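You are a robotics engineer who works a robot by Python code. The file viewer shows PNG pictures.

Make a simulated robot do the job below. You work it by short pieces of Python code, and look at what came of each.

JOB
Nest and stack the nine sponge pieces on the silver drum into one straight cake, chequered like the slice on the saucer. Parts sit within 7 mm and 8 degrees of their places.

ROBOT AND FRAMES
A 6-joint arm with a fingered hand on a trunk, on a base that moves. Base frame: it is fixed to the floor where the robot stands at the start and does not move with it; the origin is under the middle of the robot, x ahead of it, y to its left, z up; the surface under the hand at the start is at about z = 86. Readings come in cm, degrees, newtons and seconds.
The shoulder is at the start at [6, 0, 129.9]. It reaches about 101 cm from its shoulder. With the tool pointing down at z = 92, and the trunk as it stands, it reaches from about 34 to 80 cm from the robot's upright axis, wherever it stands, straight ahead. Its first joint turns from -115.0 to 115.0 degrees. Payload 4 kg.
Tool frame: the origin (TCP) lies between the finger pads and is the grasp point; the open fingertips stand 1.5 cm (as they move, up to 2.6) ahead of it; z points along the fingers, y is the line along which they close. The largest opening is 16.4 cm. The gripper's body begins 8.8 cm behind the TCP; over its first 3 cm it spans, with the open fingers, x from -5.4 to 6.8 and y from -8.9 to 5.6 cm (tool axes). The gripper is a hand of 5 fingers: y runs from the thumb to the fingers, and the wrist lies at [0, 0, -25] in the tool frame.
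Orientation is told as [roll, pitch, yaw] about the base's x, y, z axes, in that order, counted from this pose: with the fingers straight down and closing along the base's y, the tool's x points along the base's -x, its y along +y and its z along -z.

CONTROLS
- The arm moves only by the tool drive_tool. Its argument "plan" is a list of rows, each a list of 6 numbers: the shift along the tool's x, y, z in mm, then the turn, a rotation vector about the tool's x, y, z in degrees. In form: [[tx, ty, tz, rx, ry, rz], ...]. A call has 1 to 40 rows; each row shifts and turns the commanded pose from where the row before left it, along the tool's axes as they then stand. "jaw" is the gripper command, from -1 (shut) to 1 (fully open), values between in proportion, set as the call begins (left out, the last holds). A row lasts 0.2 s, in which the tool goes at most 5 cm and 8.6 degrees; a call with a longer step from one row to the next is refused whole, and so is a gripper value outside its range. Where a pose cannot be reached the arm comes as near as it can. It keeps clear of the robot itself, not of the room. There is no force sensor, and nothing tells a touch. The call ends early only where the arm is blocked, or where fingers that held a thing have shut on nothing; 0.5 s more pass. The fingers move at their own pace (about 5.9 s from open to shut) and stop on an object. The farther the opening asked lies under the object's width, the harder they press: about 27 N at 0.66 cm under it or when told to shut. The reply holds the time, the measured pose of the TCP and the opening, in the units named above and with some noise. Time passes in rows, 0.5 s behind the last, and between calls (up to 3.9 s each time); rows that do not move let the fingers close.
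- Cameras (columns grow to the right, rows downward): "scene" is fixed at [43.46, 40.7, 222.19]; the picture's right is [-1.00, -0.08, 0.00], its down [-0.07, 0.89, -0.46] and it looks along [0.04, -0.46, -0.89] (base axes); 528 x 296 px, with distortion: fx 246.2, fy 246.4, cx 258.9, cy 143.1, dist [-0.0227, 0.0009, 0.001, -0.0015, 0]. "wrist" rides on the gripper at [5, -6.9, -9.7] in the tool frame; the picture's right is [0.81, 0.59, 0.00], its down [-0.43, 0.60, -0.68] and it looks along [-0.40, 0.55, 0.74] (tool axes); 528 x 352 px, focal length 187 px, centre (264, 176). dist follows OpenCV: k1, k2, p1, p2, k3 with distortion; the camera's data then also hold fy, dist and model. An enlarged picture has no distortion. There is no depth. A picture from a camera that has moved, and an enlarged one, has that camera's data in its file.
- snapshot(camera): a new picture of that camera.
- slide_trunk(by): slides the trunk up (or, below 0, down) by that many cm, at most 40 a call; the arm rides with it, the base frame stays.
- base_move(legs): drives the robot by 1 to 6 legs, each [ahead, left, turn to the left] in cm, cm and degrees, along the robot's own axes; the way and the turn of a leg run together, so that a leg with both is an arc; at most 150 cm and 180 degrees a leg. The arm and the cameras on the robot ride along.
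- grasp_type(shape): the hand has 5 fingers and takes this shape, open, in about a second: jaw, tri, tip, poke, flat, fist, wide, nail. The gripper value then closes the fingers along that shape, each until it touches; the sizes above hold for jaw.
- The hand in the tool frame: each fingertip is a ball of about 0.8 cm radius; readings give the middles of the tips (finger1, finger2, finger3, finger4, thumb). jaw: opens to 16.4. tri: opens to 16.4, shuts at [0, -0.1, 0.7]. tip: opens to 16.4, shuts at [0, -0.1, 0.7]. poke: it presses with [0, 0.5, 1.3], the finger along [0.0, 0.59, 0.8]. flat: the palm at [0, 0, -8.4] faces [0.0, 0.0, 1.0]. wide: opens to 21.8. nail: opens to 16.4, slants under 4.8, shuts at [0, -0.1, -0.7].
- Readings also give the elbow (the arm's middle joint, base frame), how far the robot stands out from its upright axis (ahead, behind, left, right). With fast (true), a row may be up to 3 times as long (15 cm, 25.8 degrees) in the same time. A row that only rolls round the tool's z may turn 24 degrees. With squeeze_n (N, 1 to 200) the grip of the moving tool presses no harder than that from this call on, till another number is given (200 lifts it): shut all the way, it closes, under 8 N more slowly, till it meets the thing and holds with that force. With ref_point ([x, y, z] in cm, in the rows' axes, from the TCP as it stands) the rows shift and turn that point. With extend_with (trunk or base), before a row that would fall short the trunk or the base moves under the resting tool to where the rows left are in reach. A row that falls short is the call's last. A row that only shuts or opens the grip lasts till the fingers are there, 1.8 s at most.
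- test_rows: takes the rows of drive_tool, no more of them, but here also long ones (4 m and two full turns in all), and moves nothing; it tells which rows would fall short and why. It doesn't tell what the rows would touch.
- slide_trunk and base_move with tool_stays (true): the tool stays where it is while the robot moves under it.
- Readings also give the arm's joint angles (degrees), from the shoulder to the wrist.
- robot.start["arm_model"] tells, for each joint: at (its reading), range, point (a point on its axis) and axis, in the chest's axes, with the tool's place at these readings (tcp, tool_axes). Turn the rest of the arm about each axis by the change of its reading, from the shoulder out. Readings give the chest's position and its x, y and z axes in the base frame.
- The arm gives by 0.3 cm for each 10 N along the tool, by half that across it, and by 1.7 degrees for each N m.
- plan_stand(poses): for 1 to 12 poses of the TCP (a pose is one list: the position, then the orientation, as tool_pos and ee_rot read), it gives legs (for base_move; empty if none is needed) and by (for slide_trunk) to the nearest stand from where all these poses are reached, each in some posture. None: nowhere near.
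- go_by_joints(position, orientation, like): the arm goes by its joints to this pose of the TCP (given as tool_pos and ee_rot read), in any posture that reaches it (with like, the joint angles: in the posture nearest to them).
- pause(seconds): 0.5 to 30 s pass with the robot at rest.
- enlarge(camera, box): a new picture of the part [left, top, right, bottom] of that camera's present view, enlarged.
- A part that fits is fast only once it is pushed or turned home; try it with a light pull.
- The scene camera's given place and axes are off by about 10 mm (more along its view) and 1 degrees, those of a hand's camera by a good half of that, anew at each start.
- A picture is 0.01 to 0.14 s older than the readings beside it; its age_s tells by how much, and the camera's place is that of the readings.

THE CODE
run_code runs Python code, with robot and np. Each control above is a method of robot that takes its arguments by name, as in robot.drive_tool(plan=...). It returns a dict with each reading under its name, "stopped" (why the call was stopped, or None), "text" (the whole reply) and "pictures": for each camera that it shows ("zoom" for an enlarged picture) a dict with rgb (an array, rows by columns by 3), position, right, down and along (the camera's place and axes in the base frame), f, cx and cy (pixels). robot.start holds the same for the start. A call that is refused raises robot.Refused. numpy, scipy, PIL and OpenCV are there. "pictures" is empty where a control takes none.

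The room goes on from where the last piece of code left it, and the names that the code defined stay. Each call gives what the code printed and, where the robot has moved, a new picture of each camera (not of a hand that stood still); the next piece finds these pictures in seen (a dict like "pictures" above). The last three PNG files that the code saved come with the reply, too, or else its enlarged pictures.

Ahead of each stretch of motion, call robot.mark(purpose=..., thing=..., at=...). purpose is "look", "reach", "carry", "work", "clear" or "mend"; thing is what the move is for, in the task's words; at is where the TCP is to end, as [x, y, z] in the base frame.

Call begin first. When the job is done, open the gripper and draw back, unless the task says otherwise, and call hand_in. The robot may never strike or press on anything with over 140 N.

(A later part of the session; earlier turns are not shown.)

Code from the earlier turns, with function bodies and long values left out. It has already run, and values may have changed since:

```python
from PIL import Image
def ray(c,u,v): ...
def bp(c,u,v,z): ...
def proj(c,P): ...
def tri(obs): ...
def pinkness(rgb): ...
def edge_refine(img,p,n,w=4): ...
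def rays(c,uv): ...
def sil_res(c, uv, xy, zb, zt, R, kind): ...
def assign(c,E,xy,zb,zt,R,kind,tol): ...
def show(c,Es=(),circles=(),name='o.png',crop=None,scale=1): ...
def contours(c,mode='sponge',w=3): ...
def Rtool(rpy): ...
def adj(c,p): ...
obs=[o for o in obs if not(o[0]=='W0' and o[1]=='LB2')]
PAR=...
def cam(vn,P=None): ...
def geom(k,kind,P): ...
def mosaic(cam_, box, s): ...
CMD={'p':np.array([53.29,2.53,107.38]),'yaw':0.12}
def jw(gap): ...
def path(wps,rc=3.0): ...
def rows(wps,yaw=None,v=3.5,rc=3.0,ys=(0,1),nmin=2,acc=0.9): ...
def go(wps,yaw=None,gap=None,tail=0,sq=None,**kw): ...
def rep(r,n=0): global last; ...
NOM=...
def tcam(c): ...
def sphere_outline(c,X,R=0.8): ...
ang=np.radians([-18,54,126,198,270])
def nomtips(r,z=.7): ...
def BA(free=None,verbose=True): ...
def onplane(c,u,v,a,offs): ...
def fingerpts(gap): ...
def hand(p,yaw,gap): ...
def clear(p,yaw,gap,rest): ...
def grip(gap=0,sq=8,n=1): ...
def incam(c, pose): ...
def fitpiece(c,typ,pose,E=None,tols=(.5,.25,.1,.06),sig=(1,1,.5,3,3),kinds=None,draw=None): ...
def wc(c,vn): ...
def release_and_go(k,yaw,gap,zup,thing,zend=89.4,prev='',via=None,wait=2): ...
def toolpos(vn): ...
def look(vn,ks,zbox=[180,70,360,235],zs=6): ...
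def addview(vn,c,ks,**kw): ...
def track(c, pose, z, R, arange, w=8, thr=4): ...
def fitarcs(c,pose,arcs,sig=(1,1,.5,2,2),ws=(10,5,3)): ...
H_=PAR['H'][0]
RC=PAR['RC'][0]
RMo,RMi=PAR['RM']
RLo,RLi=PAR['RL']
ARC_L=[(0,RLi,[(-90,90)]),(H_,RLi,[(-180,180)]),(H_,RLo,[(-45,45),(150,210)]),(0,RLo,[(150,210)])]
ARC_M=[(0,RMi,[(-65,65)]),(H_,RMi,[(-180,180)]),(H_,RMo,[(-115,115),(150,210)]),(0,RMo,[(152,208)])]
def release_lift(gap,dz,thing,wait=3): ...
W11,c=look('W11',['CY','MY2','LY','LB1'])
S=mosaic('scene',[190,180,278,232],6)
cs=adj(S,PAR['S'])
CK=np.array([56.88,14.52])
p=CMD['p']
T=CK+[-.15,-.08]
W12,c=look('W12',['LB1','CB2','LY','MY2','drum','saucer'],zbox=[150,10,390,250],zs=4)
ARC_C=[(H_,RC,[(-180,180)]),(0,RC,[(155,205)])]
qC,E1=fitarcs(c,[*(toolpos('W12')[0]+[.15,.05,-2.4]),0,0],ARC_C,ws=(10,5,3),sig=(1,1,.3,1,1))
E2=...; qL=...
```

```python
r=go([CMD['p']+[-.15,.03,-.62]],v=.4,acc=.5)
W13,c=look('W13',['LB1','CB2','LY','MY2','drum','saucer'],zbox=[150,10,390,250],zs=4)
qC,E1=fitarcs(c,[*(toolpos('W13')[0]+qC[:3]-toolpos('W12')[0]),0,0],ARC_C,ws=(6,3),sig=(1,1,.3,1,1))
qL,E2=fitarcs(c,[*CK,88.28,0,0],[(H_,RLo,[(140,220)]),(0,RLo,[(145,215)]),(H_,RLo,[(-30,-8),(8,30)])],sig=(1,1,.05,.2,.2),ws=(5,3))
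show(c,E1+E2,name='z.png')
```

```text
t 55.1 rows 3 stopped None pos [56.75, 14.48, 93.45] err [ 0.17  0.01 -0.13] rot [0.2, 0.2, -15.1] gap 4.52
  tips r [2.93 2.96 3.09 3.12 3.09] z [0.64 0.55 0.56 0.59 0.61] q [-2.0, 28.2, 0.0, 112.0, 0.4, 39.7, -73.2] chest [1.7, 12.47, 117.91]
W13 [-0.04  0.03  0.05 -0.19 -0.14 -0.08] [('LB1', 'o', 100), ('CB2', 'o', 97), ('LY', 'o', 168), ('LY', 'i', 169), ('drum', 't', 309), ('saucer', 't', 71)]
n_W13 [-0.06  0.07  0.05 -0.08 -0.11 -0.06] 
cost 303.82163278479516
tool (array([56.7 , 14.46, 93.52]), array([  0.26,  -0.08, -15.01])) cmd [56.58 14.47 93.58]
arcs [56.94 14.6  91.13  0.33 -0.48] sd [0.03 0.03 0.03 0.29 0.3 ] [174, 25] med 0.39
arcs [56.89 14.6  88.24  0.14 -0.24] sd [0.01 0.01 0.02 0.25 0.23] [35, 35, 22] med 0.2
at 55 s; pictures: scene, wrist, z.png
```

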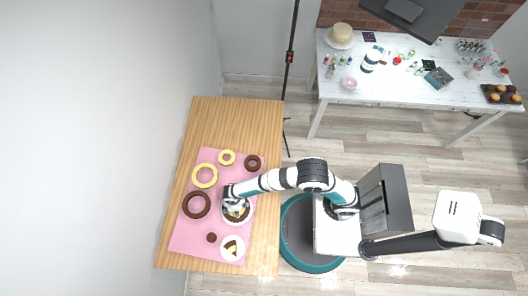

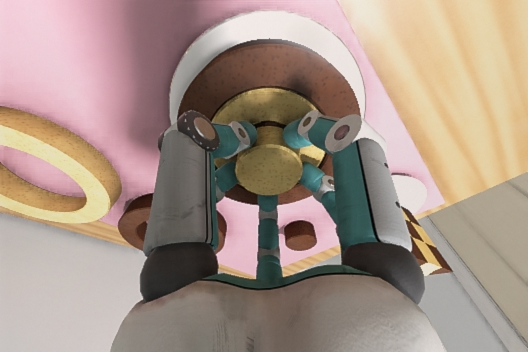

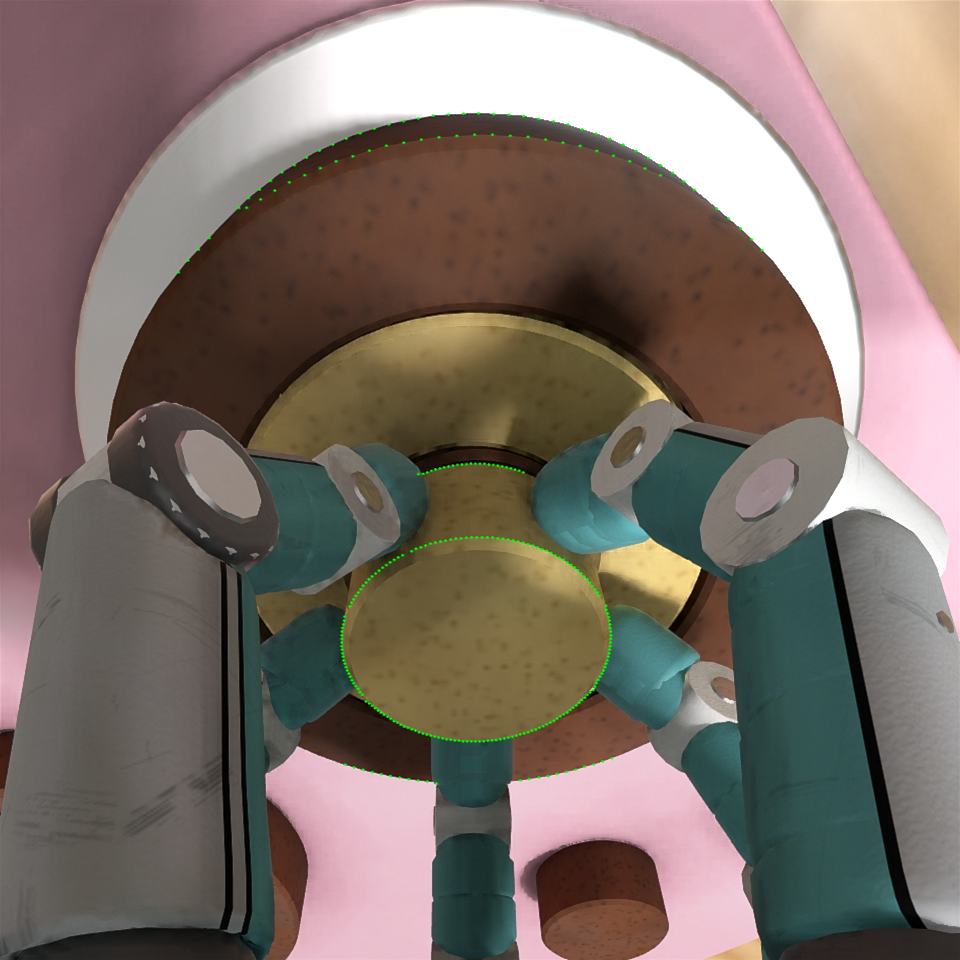

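```python
rel_gap=6.6
r=release_and_go('MB',-20,11.5,98,'brown middle ring for the middle layer',prev='yellow sponge core',zend=89.3)
W14,c=look('W14',['MB','MY2','LY','drum'])
show(W14,[o[3] for o in obs if o[0]=='W14'])
```

```text
t 56.5 rows 1 stopped None pos [56.75, 14.48, 93.47] err [ 0.17  0.01 -0.11] rot [0.2, 0.2, -15.1] gap 6.54
  tips r [4.18 4.04 4.15 4.17 4.14] z [0.67 0.72 0.75 0.7  0.66] q [-2.0, 28.2, 0.0, 112.0, 0.4, 39.8, -73.2] chest [1.7, 12.47, 117.91]
t 61.1 rows 17 stopped None pos [50.92, -11.71, 89.22] err [ 0.18  0.23 -0.08] rot [0.1, 0.0, -20.3] gap 11.38
  tips r [6.48 6.4  6.38 6.52 6.5 ] z [0.74 0.7  0.68 0.64 0.68] q [29.4, 33.8, 0.0, 110.8, 0.1, 35.3, -99.0] chest [1.72, 12.38, 117.97]
W14 [ 0.15 -0.04 -0.11 -0.08 -0.02  0.06] [('MB', 'o', 379), ('MB', 'i', 109), ('MY2', 'o', 67), ('LY', 'o', 38), ('drum', 't', 53)]
n_W14 [ 0.15 -0.03 -0.11 -0.06 -0.02  0.06] 
cost 316.5897162112641
tool (array([ 50.82, -11.71,  89.3 ]), array([  0.28,  -0.14, -20.37])) cmd [ 50.74 -11.94  89.3 ]
at 61 s; pictures: scene, wrist, o.png
```

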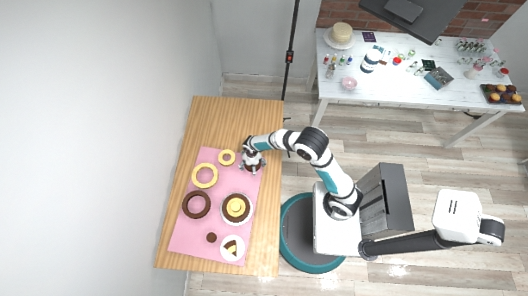

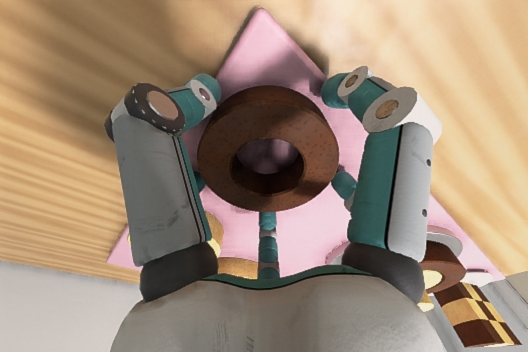

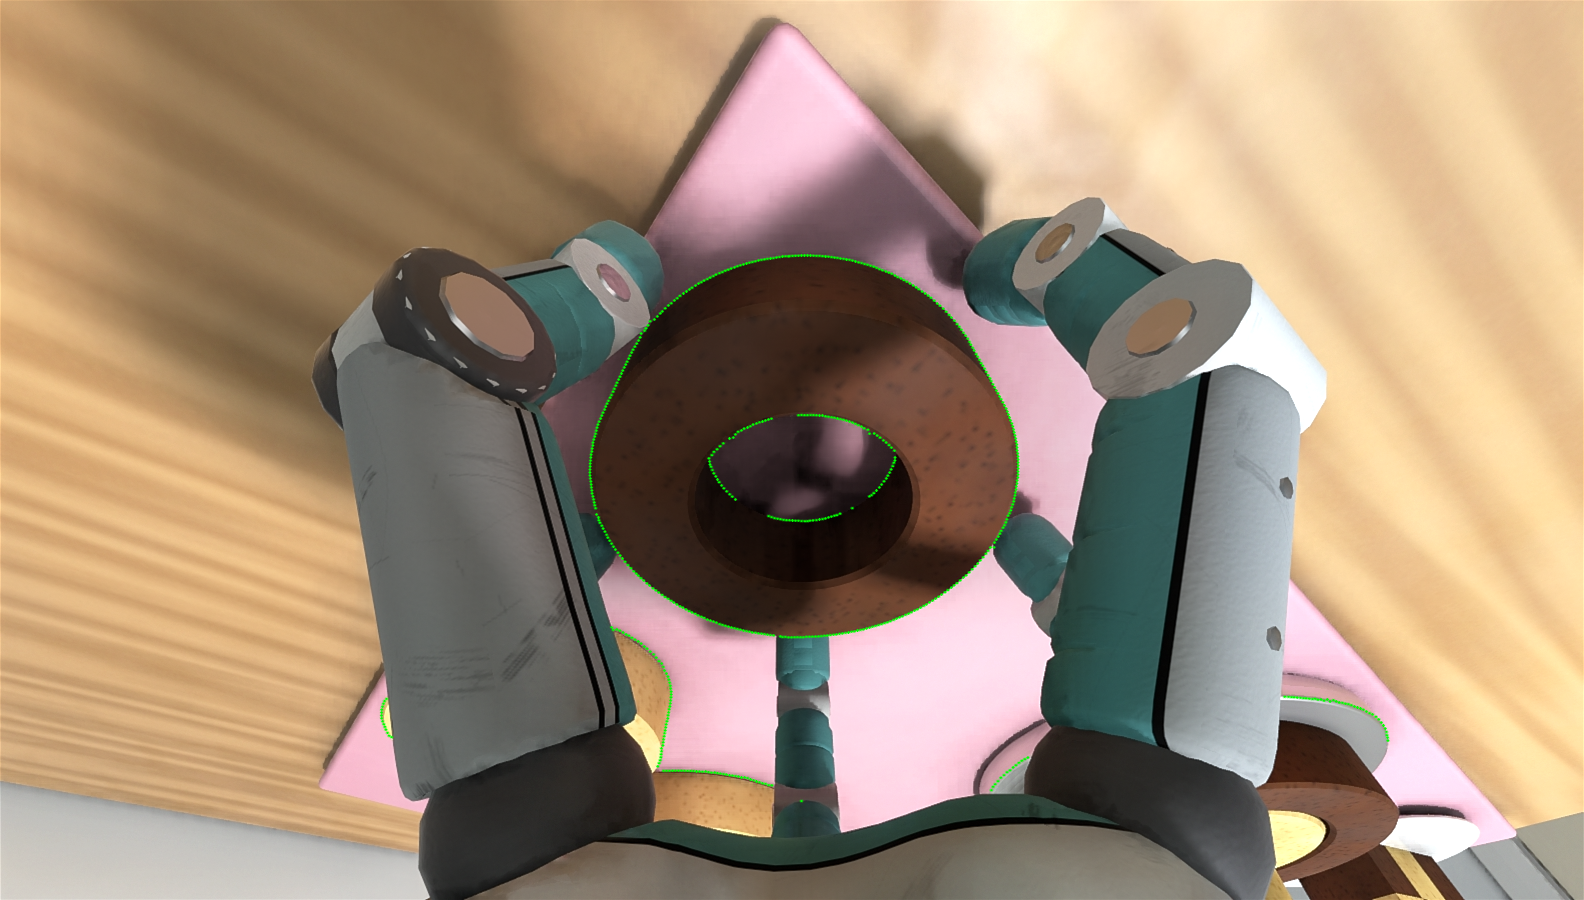

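```python
S=mosaic('scene',[190,180,278,232],6); cs=adj(S,PAR['S'])
q,E=fitarcs(cs,[56.9,14.55,91.08,0,0],[(H_,RC,[(-90,90)]),(0,RC,[(90,270)])],sig=(1,1,.01,.01,.01),ws=(4,2))
r=grip(0,8)
robot.mark(purpose='carry',thing='brown middle ring around the yellow core',at=[56.9,14.5,93.3])
p=CMD['p']; T=CK+[-.15,.05]
r=go([[p[0],p[1],93],[52.6,-3.5,98],[*T,98],[*T,96.8]],yaw=-15,v=3.0,rc=[2.8,4,1.2])
W15,c=look('W15',['LB1','CB2','LY','drum','saucer'])
qM,E1=fitarcs(c,[*(toolpos('W15')[0]+[.05,-.05,-2.17]),0,0],ARC_M,ws=(14,6,3),sig=(1,1,.3,1,1))
qC,E2=fitarcs(c,[56.92,14.58,91.07,0,0],[(H_,RC,[(-70,70)])],sig=(1,1,.03,.01,.01),ws=(8,4))
show(c,E1+E2,name='z.png')
```

```text
arcs [56.88 14.67 91.08  0.   -0.  ] sd [0.03 0.02 0.01 0.01 0.01] [88, 70] med 0.37
t 62.8 rows 1 stopped None pos [50.92, -11.7, 89.19] err [ 0.18  0.24 -0.11] rot [0.1, 0.0, -20.3] gap 9.25
  tips r [5.42 5.6  5.6  5.4  5.43] z [0.56 0.66 0.71 0.72 0.6 ] q [29.4, 33.8, 0.0, 110.8, 0.1, 35.2, -99.0] chest [1.72, 12.38, 117.97]
t 66.9 rows 15 stopped None pos [56.89, 14.54, 96.75] err [ 0.16 -0.03 -0.05] rot [0.0, 0.4, -15.3] gap 9.26
  tips r [5.47 5.7  5.6  5.38 5.43] z [0.68 0.71 0.71 0.61 0.6 ] q [-2.2, 25.0, 0.0, 111.0, 0.2, 44.3, -72.4] chest [1.77, 12.52, 118.0]
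W15 [-0.02 -0.04 -0.05 -0.21 -0.04 -0.07] [('LB1', 'o', 43), ('CB2', 'o', 58), ('LY', 'o', 148), ('LY', 'i', 189), ('drum', 't', 231), ('saucer', 't', 43)]
n_W15 [-0.02  0.04 -0.06 -0.06 -0.   -0.02] 
cost 330.4759602180454
tool (array([56.88, 14.6 , 96.84]), array([  0.09,   0.18, -15.42])) cmd [56.73 14.57 96.8 ]
arcs [57.04 14.85 94.61  1.08 -0.61] sd [0.01 0.01 0.01 0.13 0.13] [65, 137, 118, 28] med 1.06
arcs [56.84 14.54 91.18 -0.   -0.  ] sd [0.07 0.06 0.11 0.01 0.01] [69] med 0.3
at 67 s; pictures: scene, wrist, z.png
```

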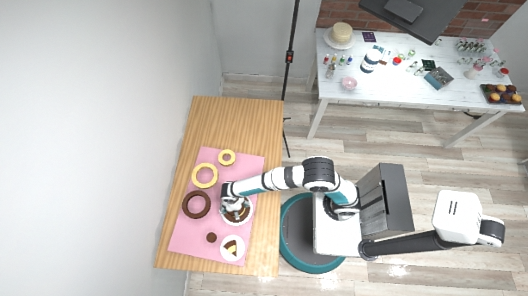

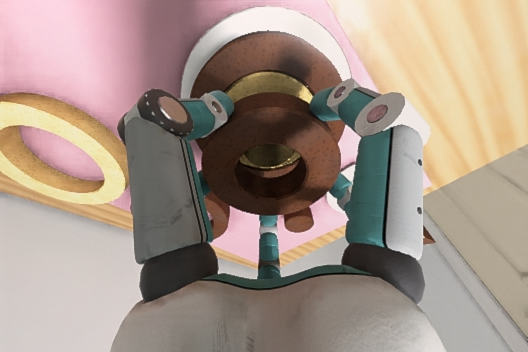

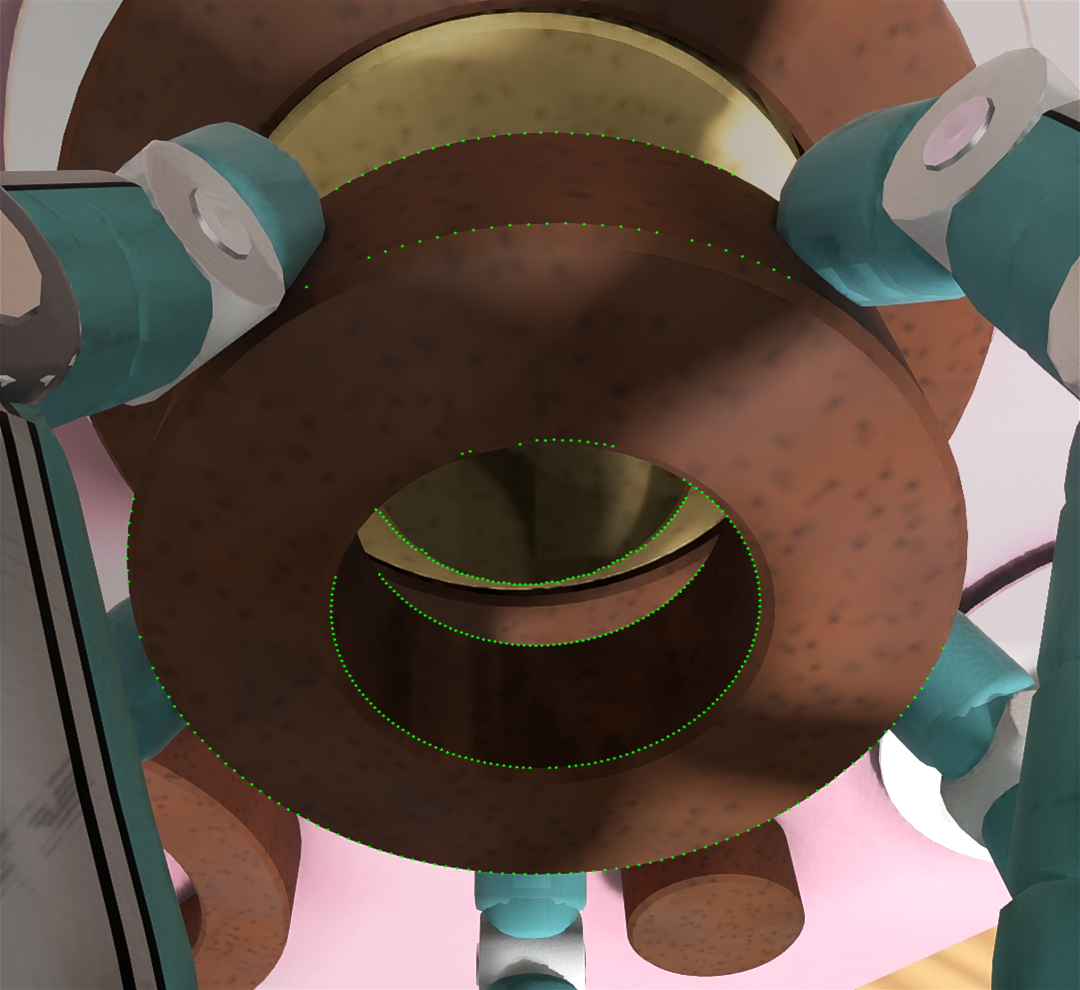

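```python
r=go([CMD['p']+[-.14,-.27,-.45]],v=.4,acc=.5)
W16,c=look('W16',['LB1','CB2','LY','drum','saucer'])
qM,E1=fitarcs(c,[*(toolpos('W16')[0]+qM[:3]-toolpos('W15')[0]),*qM[3:]],ARC_M,ws=(6,3),sig=(1,1,.3,1,1))
qC,E2=fitarcs(c,[56.9,14.58,91.09,0,0],[(H_,RC,[(-70,70)])],sig=(1,1,.003,.01,.01),ws=(8,4))
show(c,E1+E2,name='z.png')
```

```text
t 67.9 rows 3 stopped None pos [56.6, 14.23, 96.3] err [ 0.01 -0.07 -0.05] rot [0.0, 0.4, -15.3] gap 9.26
  tips r [5.47 5.7  5.6  5.38 5.43] z [0.68 0.71 0.71 0.61 0.6 ] q [-1.9, 25.1, 0.0, 111.6, 0.2, 43.5, -72.8] chest [1.76, 12.52, 118.0]
W16 [ 0.16 -0.03 -0.1  -0.16 -0.13 -0.05] [('LB1', 'o', 49), ('CB2', 'o', 65), ('LY', 'o', 151), ('LY', 'i', 184), ('drum', 't', 215), ('saucer', 't', 44)]
n_W16 [ 0.14  0.04 -0.12 -0.04 -0.08 -0.01] 
cost 344.4520432193453
tool (array([56.6 , 14.29, 96.41]), array([  0.12,   0.15, -15.43])) cmd [56.59 14.3  96.35]
arcs [56.77 14.55 94.18  1.02 -0.71] sd [0.01 0.01 0.01 0.14 0.12] [55, 142, 107, 28] med 0.9
arcs [56.91 14.6  91.09  0.   -0.  ] sd [0.01 0.01 0.   0.01 0.01] [62] med 0.46
at 68 s; pictures: scene, wrist, z.png
```

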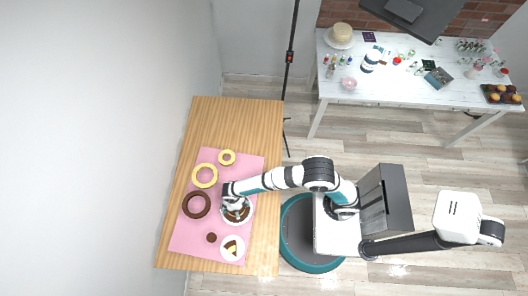

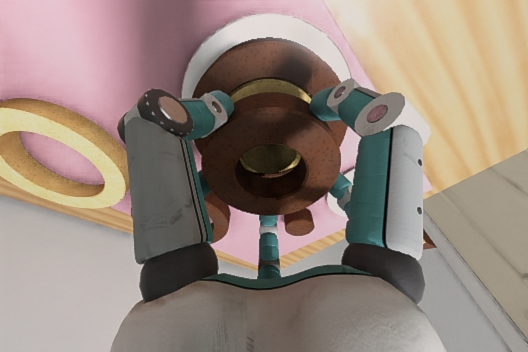

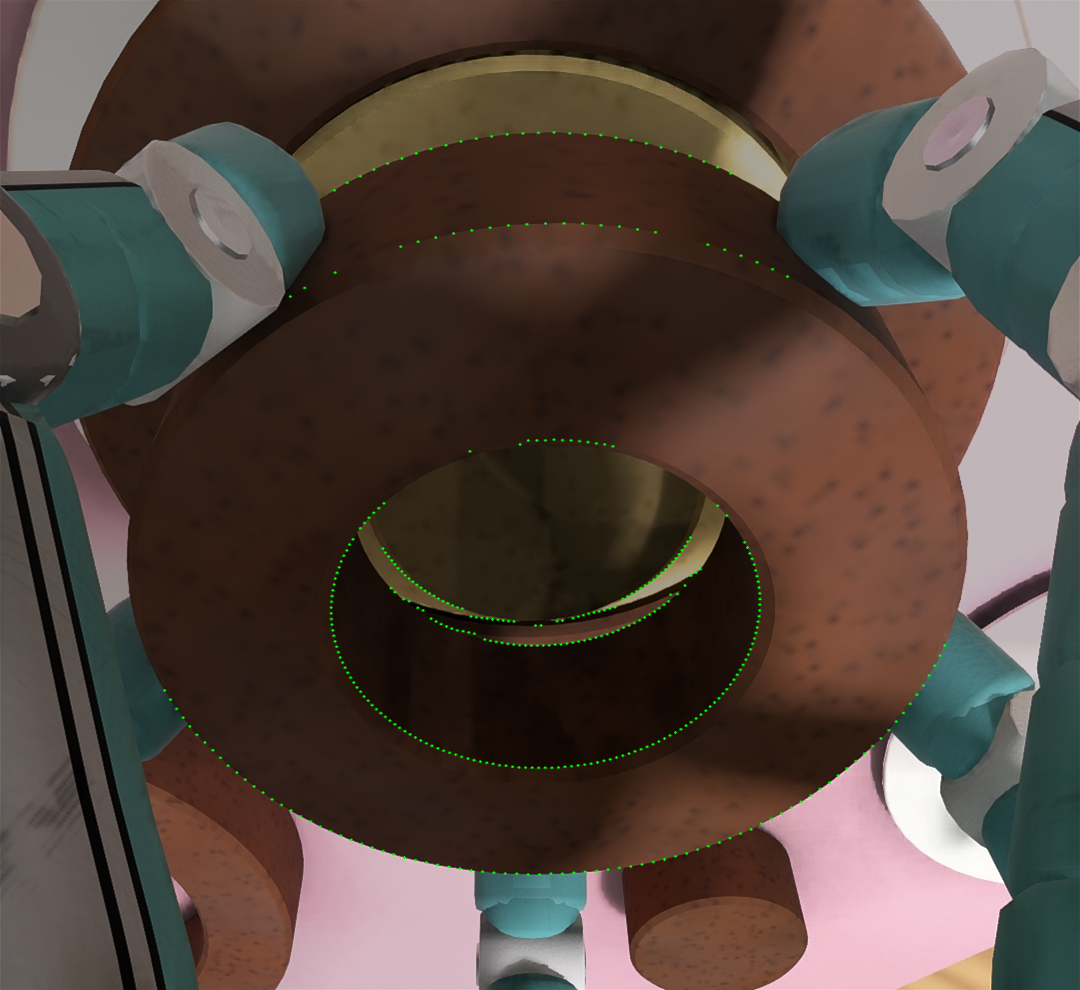

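```python
p=CMD['p']
r=go([p+[.08,.02,-.4],p+[.1,.03,-3.08]],v=.6,acc=.4,rc=.15)
W17,c=look('W17',['LB1','CB2','LY','drum','saucer'])
qM,E1=fitarcs(c,[*(toolpos('W17')[0]+qM[:3]-toolpos('W16')[0]),*qM[3:]],ARC_M[1:],ws=(8,3),sig=(1,1,.3,1,1))
qC,E2=fitarcs(c,[56.9,14.58,91.09,0,0],[(H_,RC,[(-120,120)])],sig=(1,1,.1,.01,.01),ws=(8,4))
show(c,E1+E2,name='z.png')
```

```text
t 69.6 rows 7 stopped None pos [56.69, 14.16, 93.37] err [-0.   -0.17  0.1 ] rot [0.0, 0.4, -15.3] gap 9.26
  tips r [5.47 5.7  5.6  5.38 5.43] z [0.68 0.71 0.71 0.61 0.6 ] q [-1.8, 28.6, 0.0, 111.8, 0.2, 39.9, -72.8] chest [1.77, 12.52, 118.0]
W17 [ 0.12  0.02  0.02 -0.23 -0.11 -0.11] [('LB1', 'o', 81), ('CB2', 'o', 97), ('LY', 'o', 168), ('LY', 'i', 169), ('drum', 't', 239), ('saucer', 't', 47)]
n_W17 [ 0.11  0.09  0.   -0.1  -0.07 -0.07] 
cost 361.0445939024125
tool (array([56.66, 14.26, 93.31]), array([  0.06,   0.17, -15.39])) cmd [56.69 14.33 93.27]
arcs [56.79 14.5  91.12  0.47 -0.51] sd [0.01 0.01 0.01 0.11 0.1 ] [111, 128, 27] med 0.53
arcs [56.84 14.52 91.13  0.   -0.  ] sd [0.01 0.01 0.01 0.01 0.01] [119] med 0.25
at 70 s; pictures: scene, wrist, z.png
```

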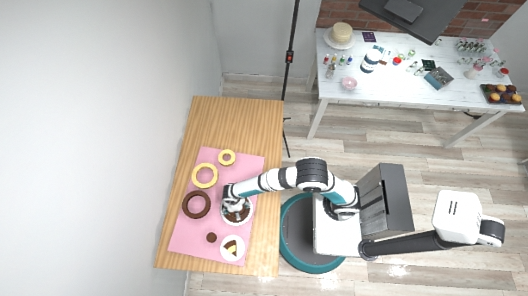

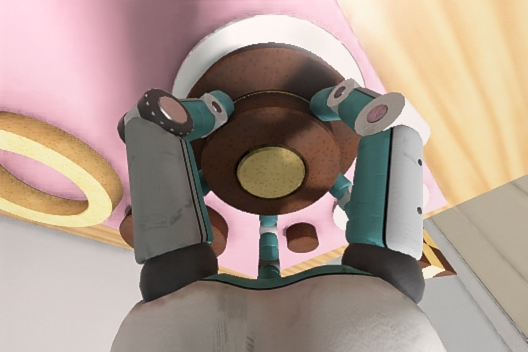

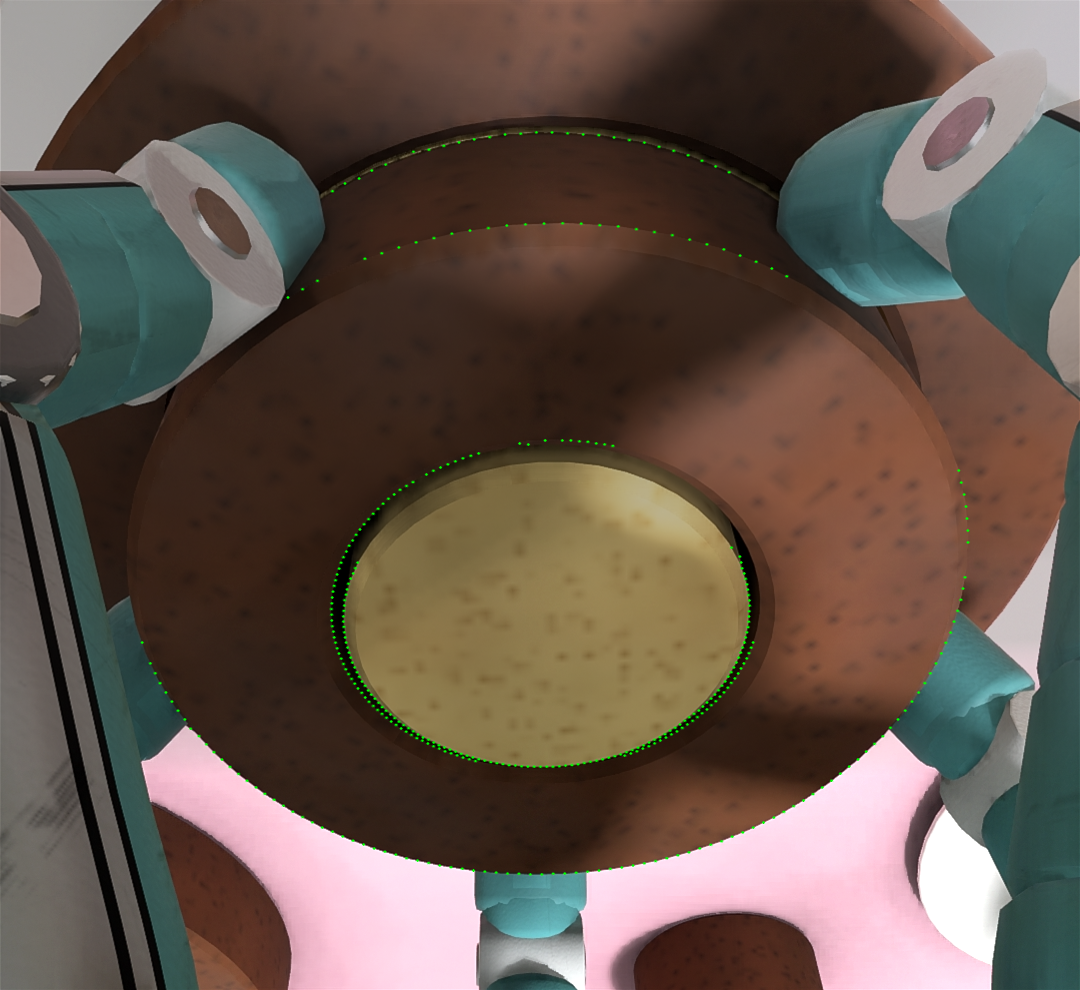

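```python
def release_and_go(k,yaw,gap,zup,thing,zend=89.4,prev='',via=None,zapp=95,off=(0,0)):
    p=CMD['p'].copy();T=PAR[k]+off
    robot.mark(purpose='clear',thing=prev,at=p.round(1).tolist())
    grip(rel_gap,None)
    robot.mark(purpose='reach',thing=thing,at=[*T.round(1).tolist(),zend])
    return go([[p[0],p[1],zup]]+(via or [])+[[*T,zapp],[*T,zend]],yaw=yaw,gap=gap,v=3.0,rc=2.0,ys=(.1,.8))
rel_gap=11.6
r=release_and_go('LY',-6,16.4,98.2,'large yellow ring for the middle layer',prev='brown middle ring',zend=89.4,zapp=96.5)
W18,c=look('W18',['LY','LB1','MY2'],zbox=[150,20,390,260],zs=3)
show(W18,[o[3] for o in obs if o[0]=='W18'])
```

```text
t 71.0 rows 1 stopped None pos [56.67, 14.34, 93.48] err [-0.02  0.01  0.21] rot [0.0, 0.4, -15.3] gap 11.42
  tips r [6.71 6.59 6.51 6.57 6.65] z [0.72 0.73 0.7  0.69 0.68] q [-1.9, 28.6, 0.0, 111.8, 0.2, 39.9, -72.7] chest [1.77, 12.52, 118.0]
t 75.5 rows 17 stopped None pos [76.64, -2.0, 89.37] err [-0.18  0.   -0.03] rot [-0.3, 0.1, -6.2] gap 16.43
  tips r [8.97 8.98 8.98 9.03 8.98] z [0.73 0.65 0.75 0.68 0.71] q [11.9, 62.7, 0.0, 56.0, -0.2, 61.3, -95.5] chest [1.97, 12.52, 117.98]
W18 [ 0.05  0.06  0.    0.24 -0.15  0.14] [('LY', 'o', 174), ('LY', 'i', 216), ('LB1', 'o', 19), ('LB1', 'i', 69)]
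n_W18 [ 0.03  0.02  0.01  0.12 -0.12  0.06] 
cost 368.58444480508746
tool (array([76.71, -2.07, 89.46]), array([-0.15,  0.05, -6.45])) cmd [76.82 -2.   89.4 ]
at 76 s; pictures: scene, wrist, o.png
```

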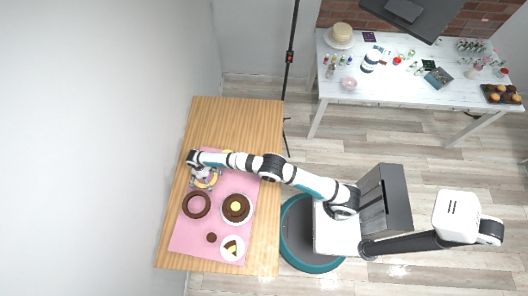

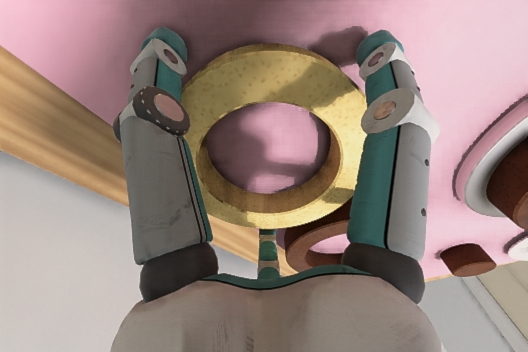

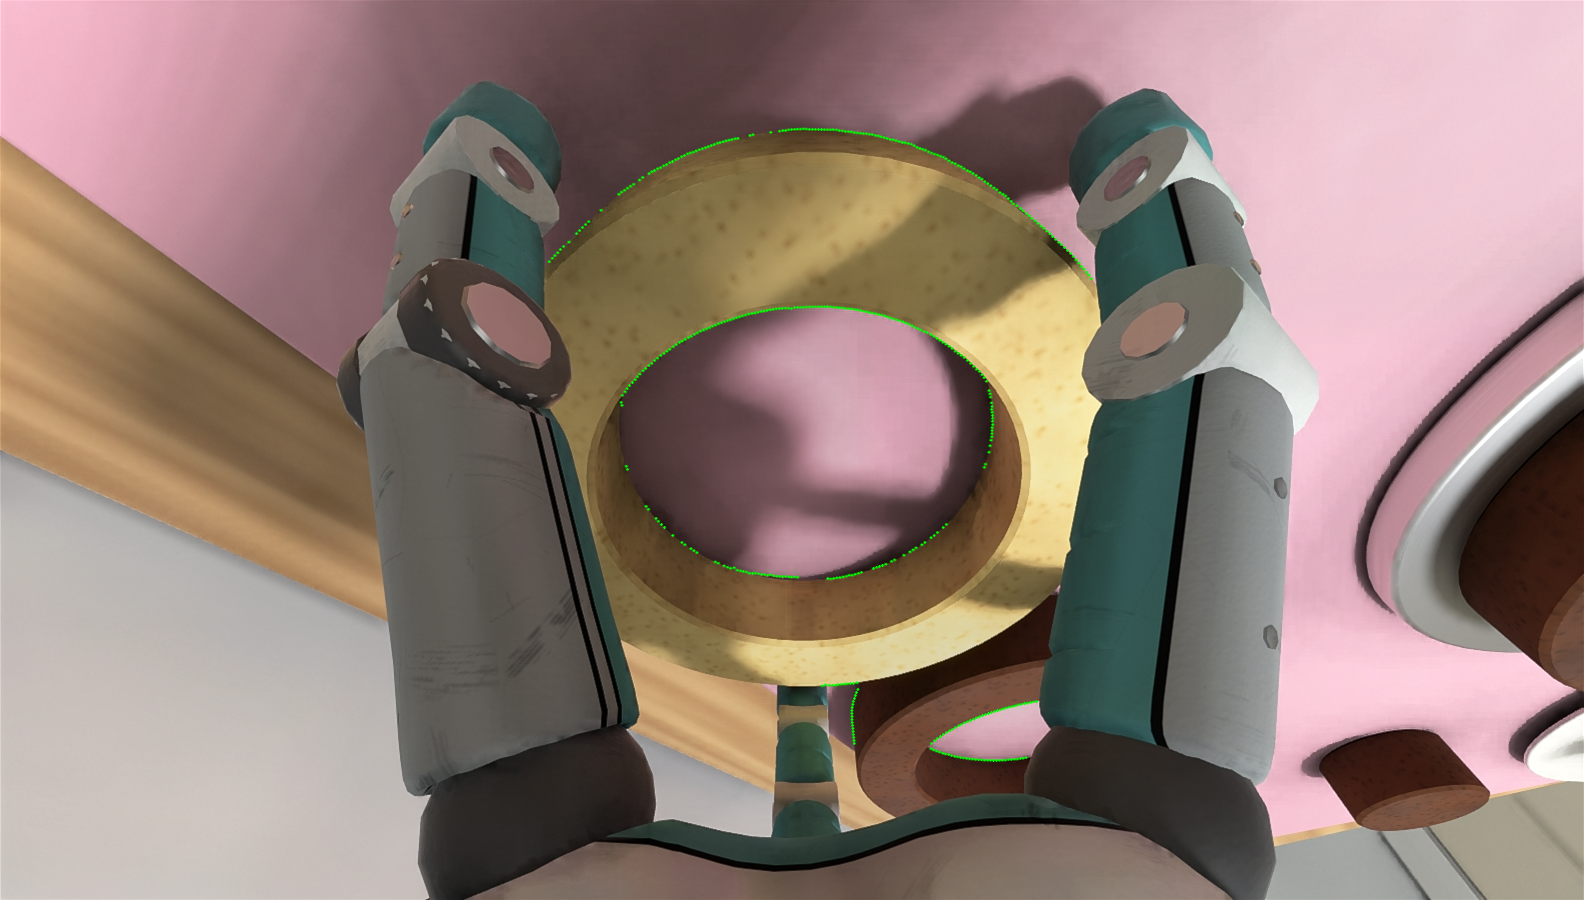

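```python
r=grip(0,8)
robot.mark(purpose='carry',thing='large yellow ring around the brown middle ring',at=[56.8,14.5,93.4])
p=CMD['p']; T=np.array([56.82,14.52])+[-.15,-.08]
r=go([[p[0],p[1],98.2],[*T,98.2],[*T,96.95]],yaw=-15,v=2.8,rc=[4.5,1.2])
W19,c=look('W19',['LB1','CB2','drum','saucer'],zbox=[150,10,390,250],zs=4)
qL,E1=fitarcs(c,[*(toolpos('W19')[0]+[.1,.05,-2.33]),0,0],ARC_L,ws=(10,5,3),sig=(1,1,.3,1,1))
qM,E2=fitarcs(c,[56.8,14.5,91.1,0,0],[(H_,RMo,[(-95,95)]),(H_,RMi,[(-180,180)])],sig=(1,1,.1,.1,.1),ws=(4,3))
qC,E3=fitarcs(c,[56.84,14.52,91.1,0,0],[(H_,RC,[(-120,120)])],sig=(1,1,.1,.01,.01),ws=(6,3))
show(c,E1+E2,name='z.png')
```

```text
t 76.9 rows 1 stopped None pos [76.61, -1.99, 89.36] err [-0.21  0.01 -0.04] rot [-0.4, 0.2, -6.2] gap 14.67
  tips r [8.03 7.97 7.88 8.01 8.12] z [0.71 0.71 0.77 0.67 0.71] q [11.9, 62.7, 0.0, 56.0, -0.3, 61.4, -95.5] chest [1.97, 12.52, 117.99]
t 81.1 rows 16 stopped None pos [56.84, 14.55, 96.97] err [0.17 0.11 0.02] rot [0.1, 0.0, -15.3] gap 14.56
  tips r [8.03 7.97 7.88 8.01 8.12] z [0.71 0.71 0.77 0.67 0.71] q [-2.1, 24.5, 0.0, 111.5, 0.2, 44.0, -72.6] chest [1.84, 12.59, 117.9]
W19 [-0.02 -0.39  0.19 -0.76  0.01 -0.11] [('LB1', 'o', 23), ('CB2', 'o', 29), ('drum', 't', 164), ('saucer', 't', 17)]
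n_W19 [-0.03  0.    0.1  -0.08  0.01 -0.14] 
cost 381.44646676472735
tool (array([56.77, 14.47, 96.96]), array([  0.21,  -0.18, -15.19])) cmd [56.67 14.44 96.95]
arcs [56.94 14.62 94.57  0.33 -0.57] sd [0.01 0.01 0.01 0.12 0.1 ] [40, 176, 73, 30] med 0.44
arcs [56.81 14.56 90.94  0.42 -0.03] sd [0.02 0.02 0.03 0.26 0.14] [85, 142] med 0.43
arcs [56.81 14.48 91.14  0.    0.  ] sd [0.02 0.02 0.03 0.01 0.01] [113] med 0.19
at 81 s; pictures: scene, wrist, z.png
```

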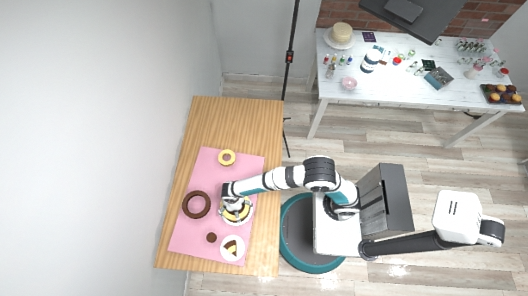

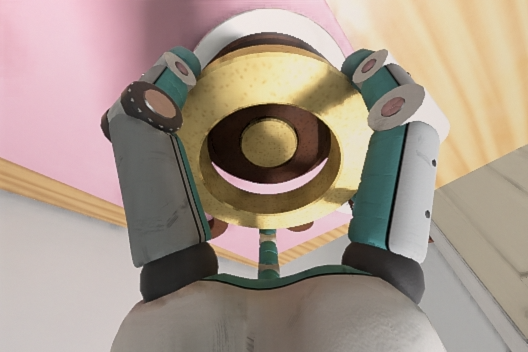

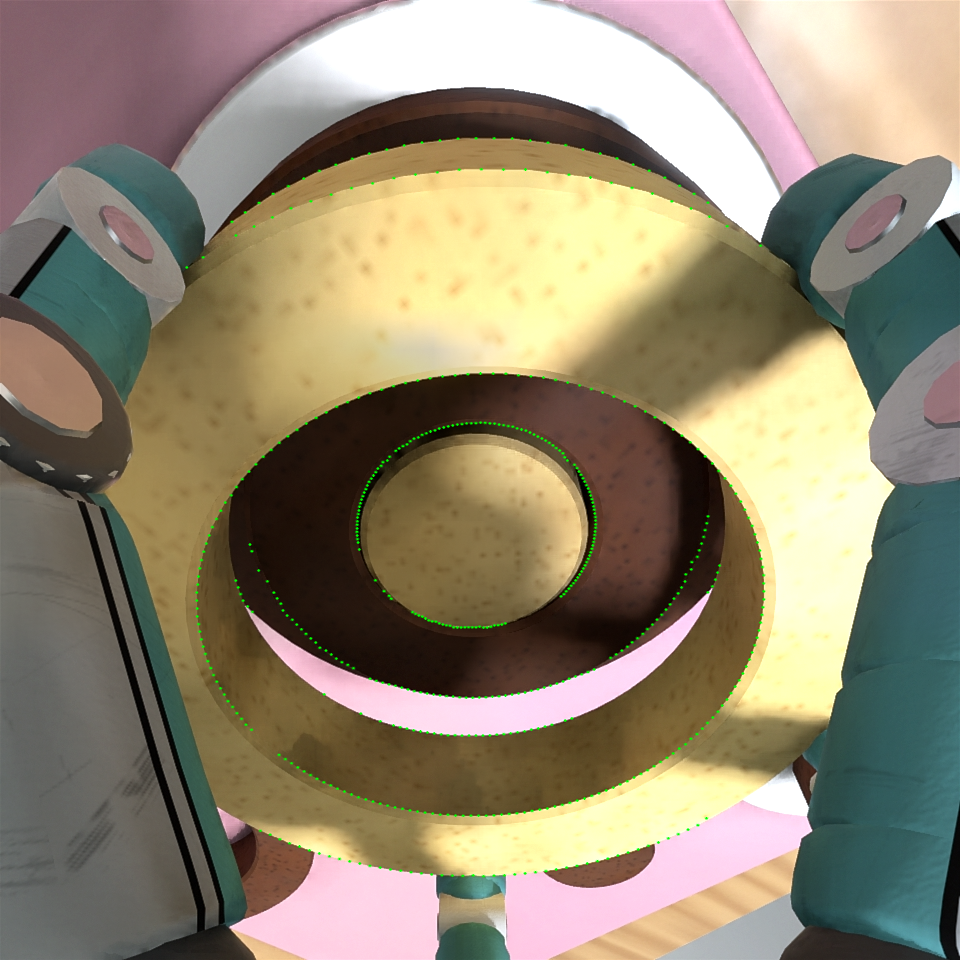

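```python
p=CMD['p']
r=go([p+[-.1,-.05,-.35],p+[-.1,-.05,-3.55]],v=.6,acc=.4,rc=.15)
W20,c=look('W20',['LB1','CB2','drum','saucer'],zbox=[150,10,390,250],zs=4)
qL,E1=fitarcs(c,[*(toolpos('W20')[0]+qL[:3]-toolpos('W19')[0]),*qL[3:]],ARC_L[1:],ws=(5,3))
qC,E3=fitarcs(c,[56.84,14.52,91.1,0,0],[(H_,RC,[(-120,120)])],sig=(1,1,.1,.01,.01),ws=(6,3))
show(c,E1+E3,name='z.png')
```

```text
t 83.2 rows 8 stopped None pos [56.76, 14.42, 93.43] err [0.19 0.03 0.03] rot [0.0, 0.0, -15.3] gap 14.51
  tips r [8.03 7.97 7.88 8.01 8.12] z [0.71 0.71 0.77 0.67 0.71] q [-2.0, 28.2, 0.0, 112.0, 0.2, 39.7, -72.7] chest [1.85, 12.6, 117.9]
W20 [ 0.1  -0.27  0.14 -0.69 -0.32 -0.13] [('LB1', 'o', 44), ('CB2', 'o', 68), ('drum', 't', 164), ('saucer', 't', 22)]
n_W20 [ 0.    0.04  0.06 -0.08 -0.1  -0.03] 
cost 392.7559760457185
tool (array([56.7 , 14.44, 93.49]), array([  0.13,  -0.09, -15.24])) cmd [56.57 14.39 93.4 ]
arcs [56.86 14.54 91.1   0.36 -0.31] sd [0.01 0.01 0.01 0.12 0.11] [180, 70, 30] med 0.37
arcs [56.84 14.5  91.13  0.   -0.  ] sd [0.02 0.02 0.02 0.01 0.01] [119] med 0.22
at 83 s; pictures: scene, wrist, z.png
```

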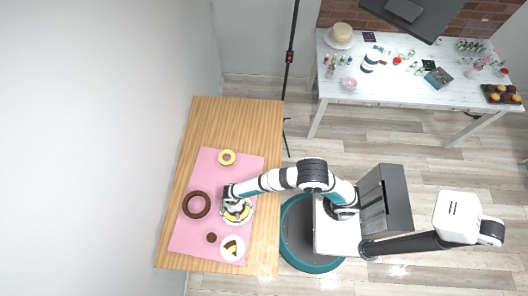

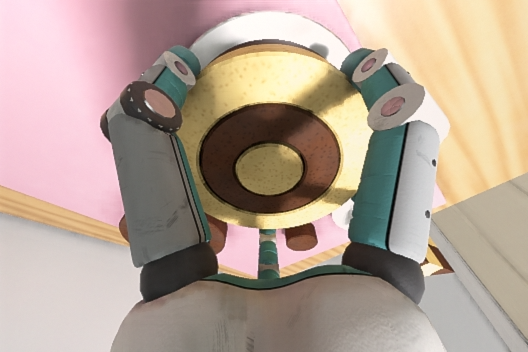

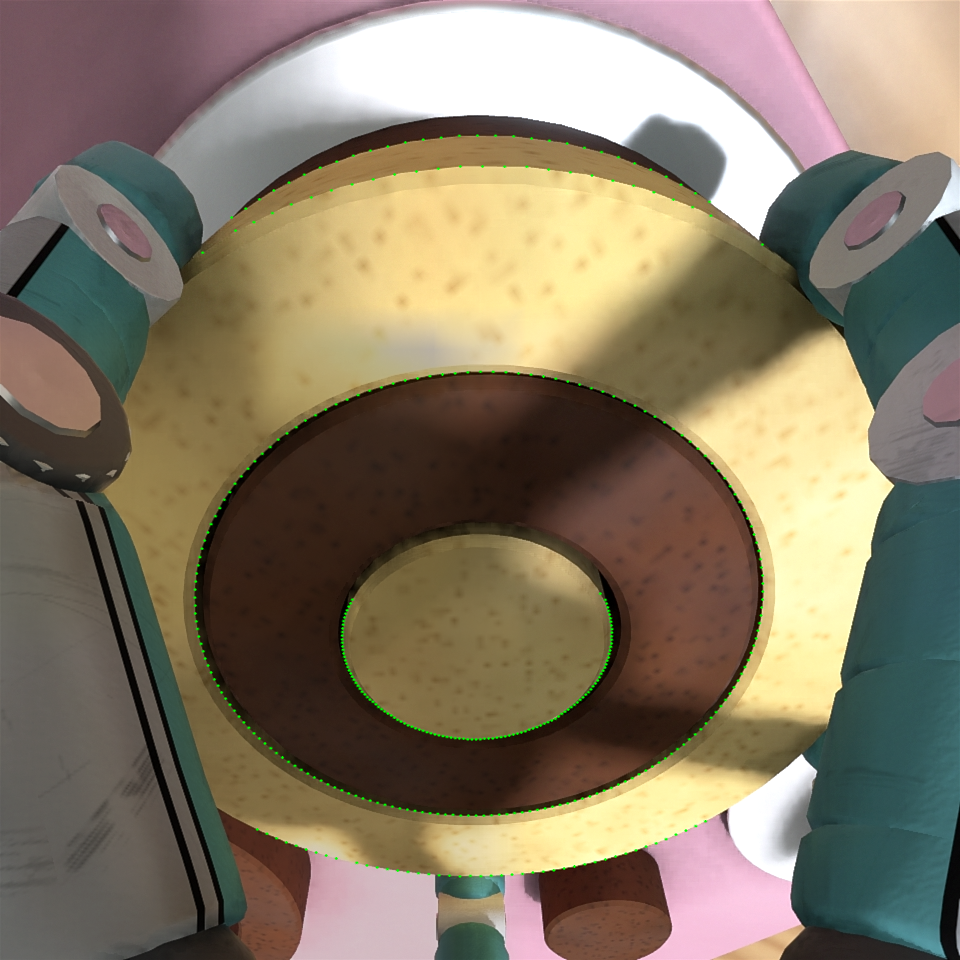

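```python
sl=[tri([(cam('S0'),a),(cam('W0'),b)])[0] for a,b in (((517,972),(882,877)),((439,908),(787,885)),((513,869),(828,838)))]
print(np.round(sl,2))
tip_,A_,B_=[s[:2] for s in sl]
aA,aB=[np.arctan2(*(v-tip_)[::-1]) for v in (A_,B_)]
SLP=np.array([tip_+r_*np.array([np.cos(a),np.sin(a)]) for a in np.linspace(aA,aB,20) for r_ in np.linspace(0,7.7,20)])
def clear2(p,yaw,gap,ztop):
    X=hand(p,yaw,gap)
    # add proximal links, palm rim and camera
    F=fingerpts(gap)[-1]
    ex=[[ (F[0]*(1-u)+4.3*u)*np.cos(a),(F[0]*(1-u)+4.3*u)*np.sin(a),F[1]*(1-u)-9*u] for a in ang for u in(.3,.6,1)]+[list(NOM['position'])]
    X=np.r_[X,np.array(p)+np.array(ex)@Rtool([0,0,yaw]).T]
    d=np.linalg.norm(X[:,None,:2]-SLP[None],axis=2).min(1)
    s=np.hypot(d,(X[:,2]-96.4).clip(0)).min()-1.1
    dr=np.linalg.norm(X[:,:2]-CK,axis=1)-7.5
    return s,np.hypot(dr.clip(0),(X[:,2]-ztop).clip(0)).min()-1.0
for y in range(-30,12,3): print(y,np.round([min(clear2([*PAR['CB2'],z],y,g,93.9)[0] for z in np.arange(89.4,99,.5)) for g in (4.5,6.6,10,16)],1),round(clear([*PAR['CB2'],89.4],y,6.6,['LB1','saucer','drum']),1))
```

```text
[[53.44 38.3  95.85]
 [59.93 34.31 96.27]
 [54.86 30.89 95.97]]
-30 [ 1.6  1.4  1.2 -0.5] 1.0
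-27 [ 1.8  1.6  1.3 -0.2] 1.1
-24 [2.  1.8 1.5 0.1] 1.1
-21 [2.2 2.  1.8 0.4] 1.2
-18 [2.4 2.2 2.  0.8] 1.3
-15 [2.6 2.5 2.3 1.2] 1.4
-12 [2.9 2.8 2.6 1.6] 1.5
-9 [3.2 3.  2.9 2. ] 1.6
-6 [3.4 3.3 3.2 2.5] 1.7
-3 [3.3 3.2 3.2 2.9] 1.9
0 [3.  2.9 2.8 2.7] 1.9
3 [2.7 2.6 2.5 2.3] 1.8
6 [2.4 2.3 2.2 1.9] 1.6
9 [2.1 2.  1.8 1.5] 1.5
at 83 s; pictures: none, as the robot has not moved
```

```python
r=release_lift(16.4,5.8,'large yellow ring')
T=PAR['CB2']+[-.05,0]
robot.mark(purpose='reach',thing='brown sponge core for the top layer',at=[*T.round(1).tolist(),89.4])
r=go([[*T,99.2],[*T,89.45]],yaw=-5,gap=6.6,v=1.7,rc=4,ys=(0,.5))
W21,c=look('W21',['CB2','LB1','drum','saucer'],zbox=[150,20,390,260],zs=3)
show(W21,[o[3] for o in obs if o[0]=='W21'])
```

```text
t 86.4 rows 9 stopped None pos [56.66, 14.44, 99.41] err [0.09 0.05 0.21] rot [0.1, 0.0, -15.3] gap 16.4
  tips r [9.   9.04 8.95 8.97 9.03] z [0.74 0.7  0.7  0.65 0.78] q [-2.0, 22.0, 0.0, 111.0, 0.2, 46.8, -72.7] chest [1.82, 12.59, 117.9]
t 90.5 rows 19 stopped None pos [67.5, 30.31, 89.43] err [-0.06 -0.03 -0.02] rot [-0.3, 0.1, -5.5] gap 6.63
  tips r [4.16 4.09 4.04 4.07 4.09] z [0.68 0.61 0.7  0.65 0.62] q [-16.4, 49.2, 0.0, 81.6, -0.2, 49.3, -67.9] chest [1.71, 12.69, 117.86]
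W21 [-0.    0.04 -0.15 -0.06  0.03 -0.03] [('CB2', 'o', 200), ('LB1', 'o', 208), ('LB1', 'i', 124), ('saucer', 't', 103)]
n_W21 [ 0.01  0.05 -0.15 -0.03 -0.01 -0.03] 
cost 403.0488762258177
tool (array([67.53, 30.23, 89.48]), array([-0.12,  0.06, -5.49])) cmd [67.56 30.34 89.45]
at 90 s; pictures: scene, wrist, o.png
```

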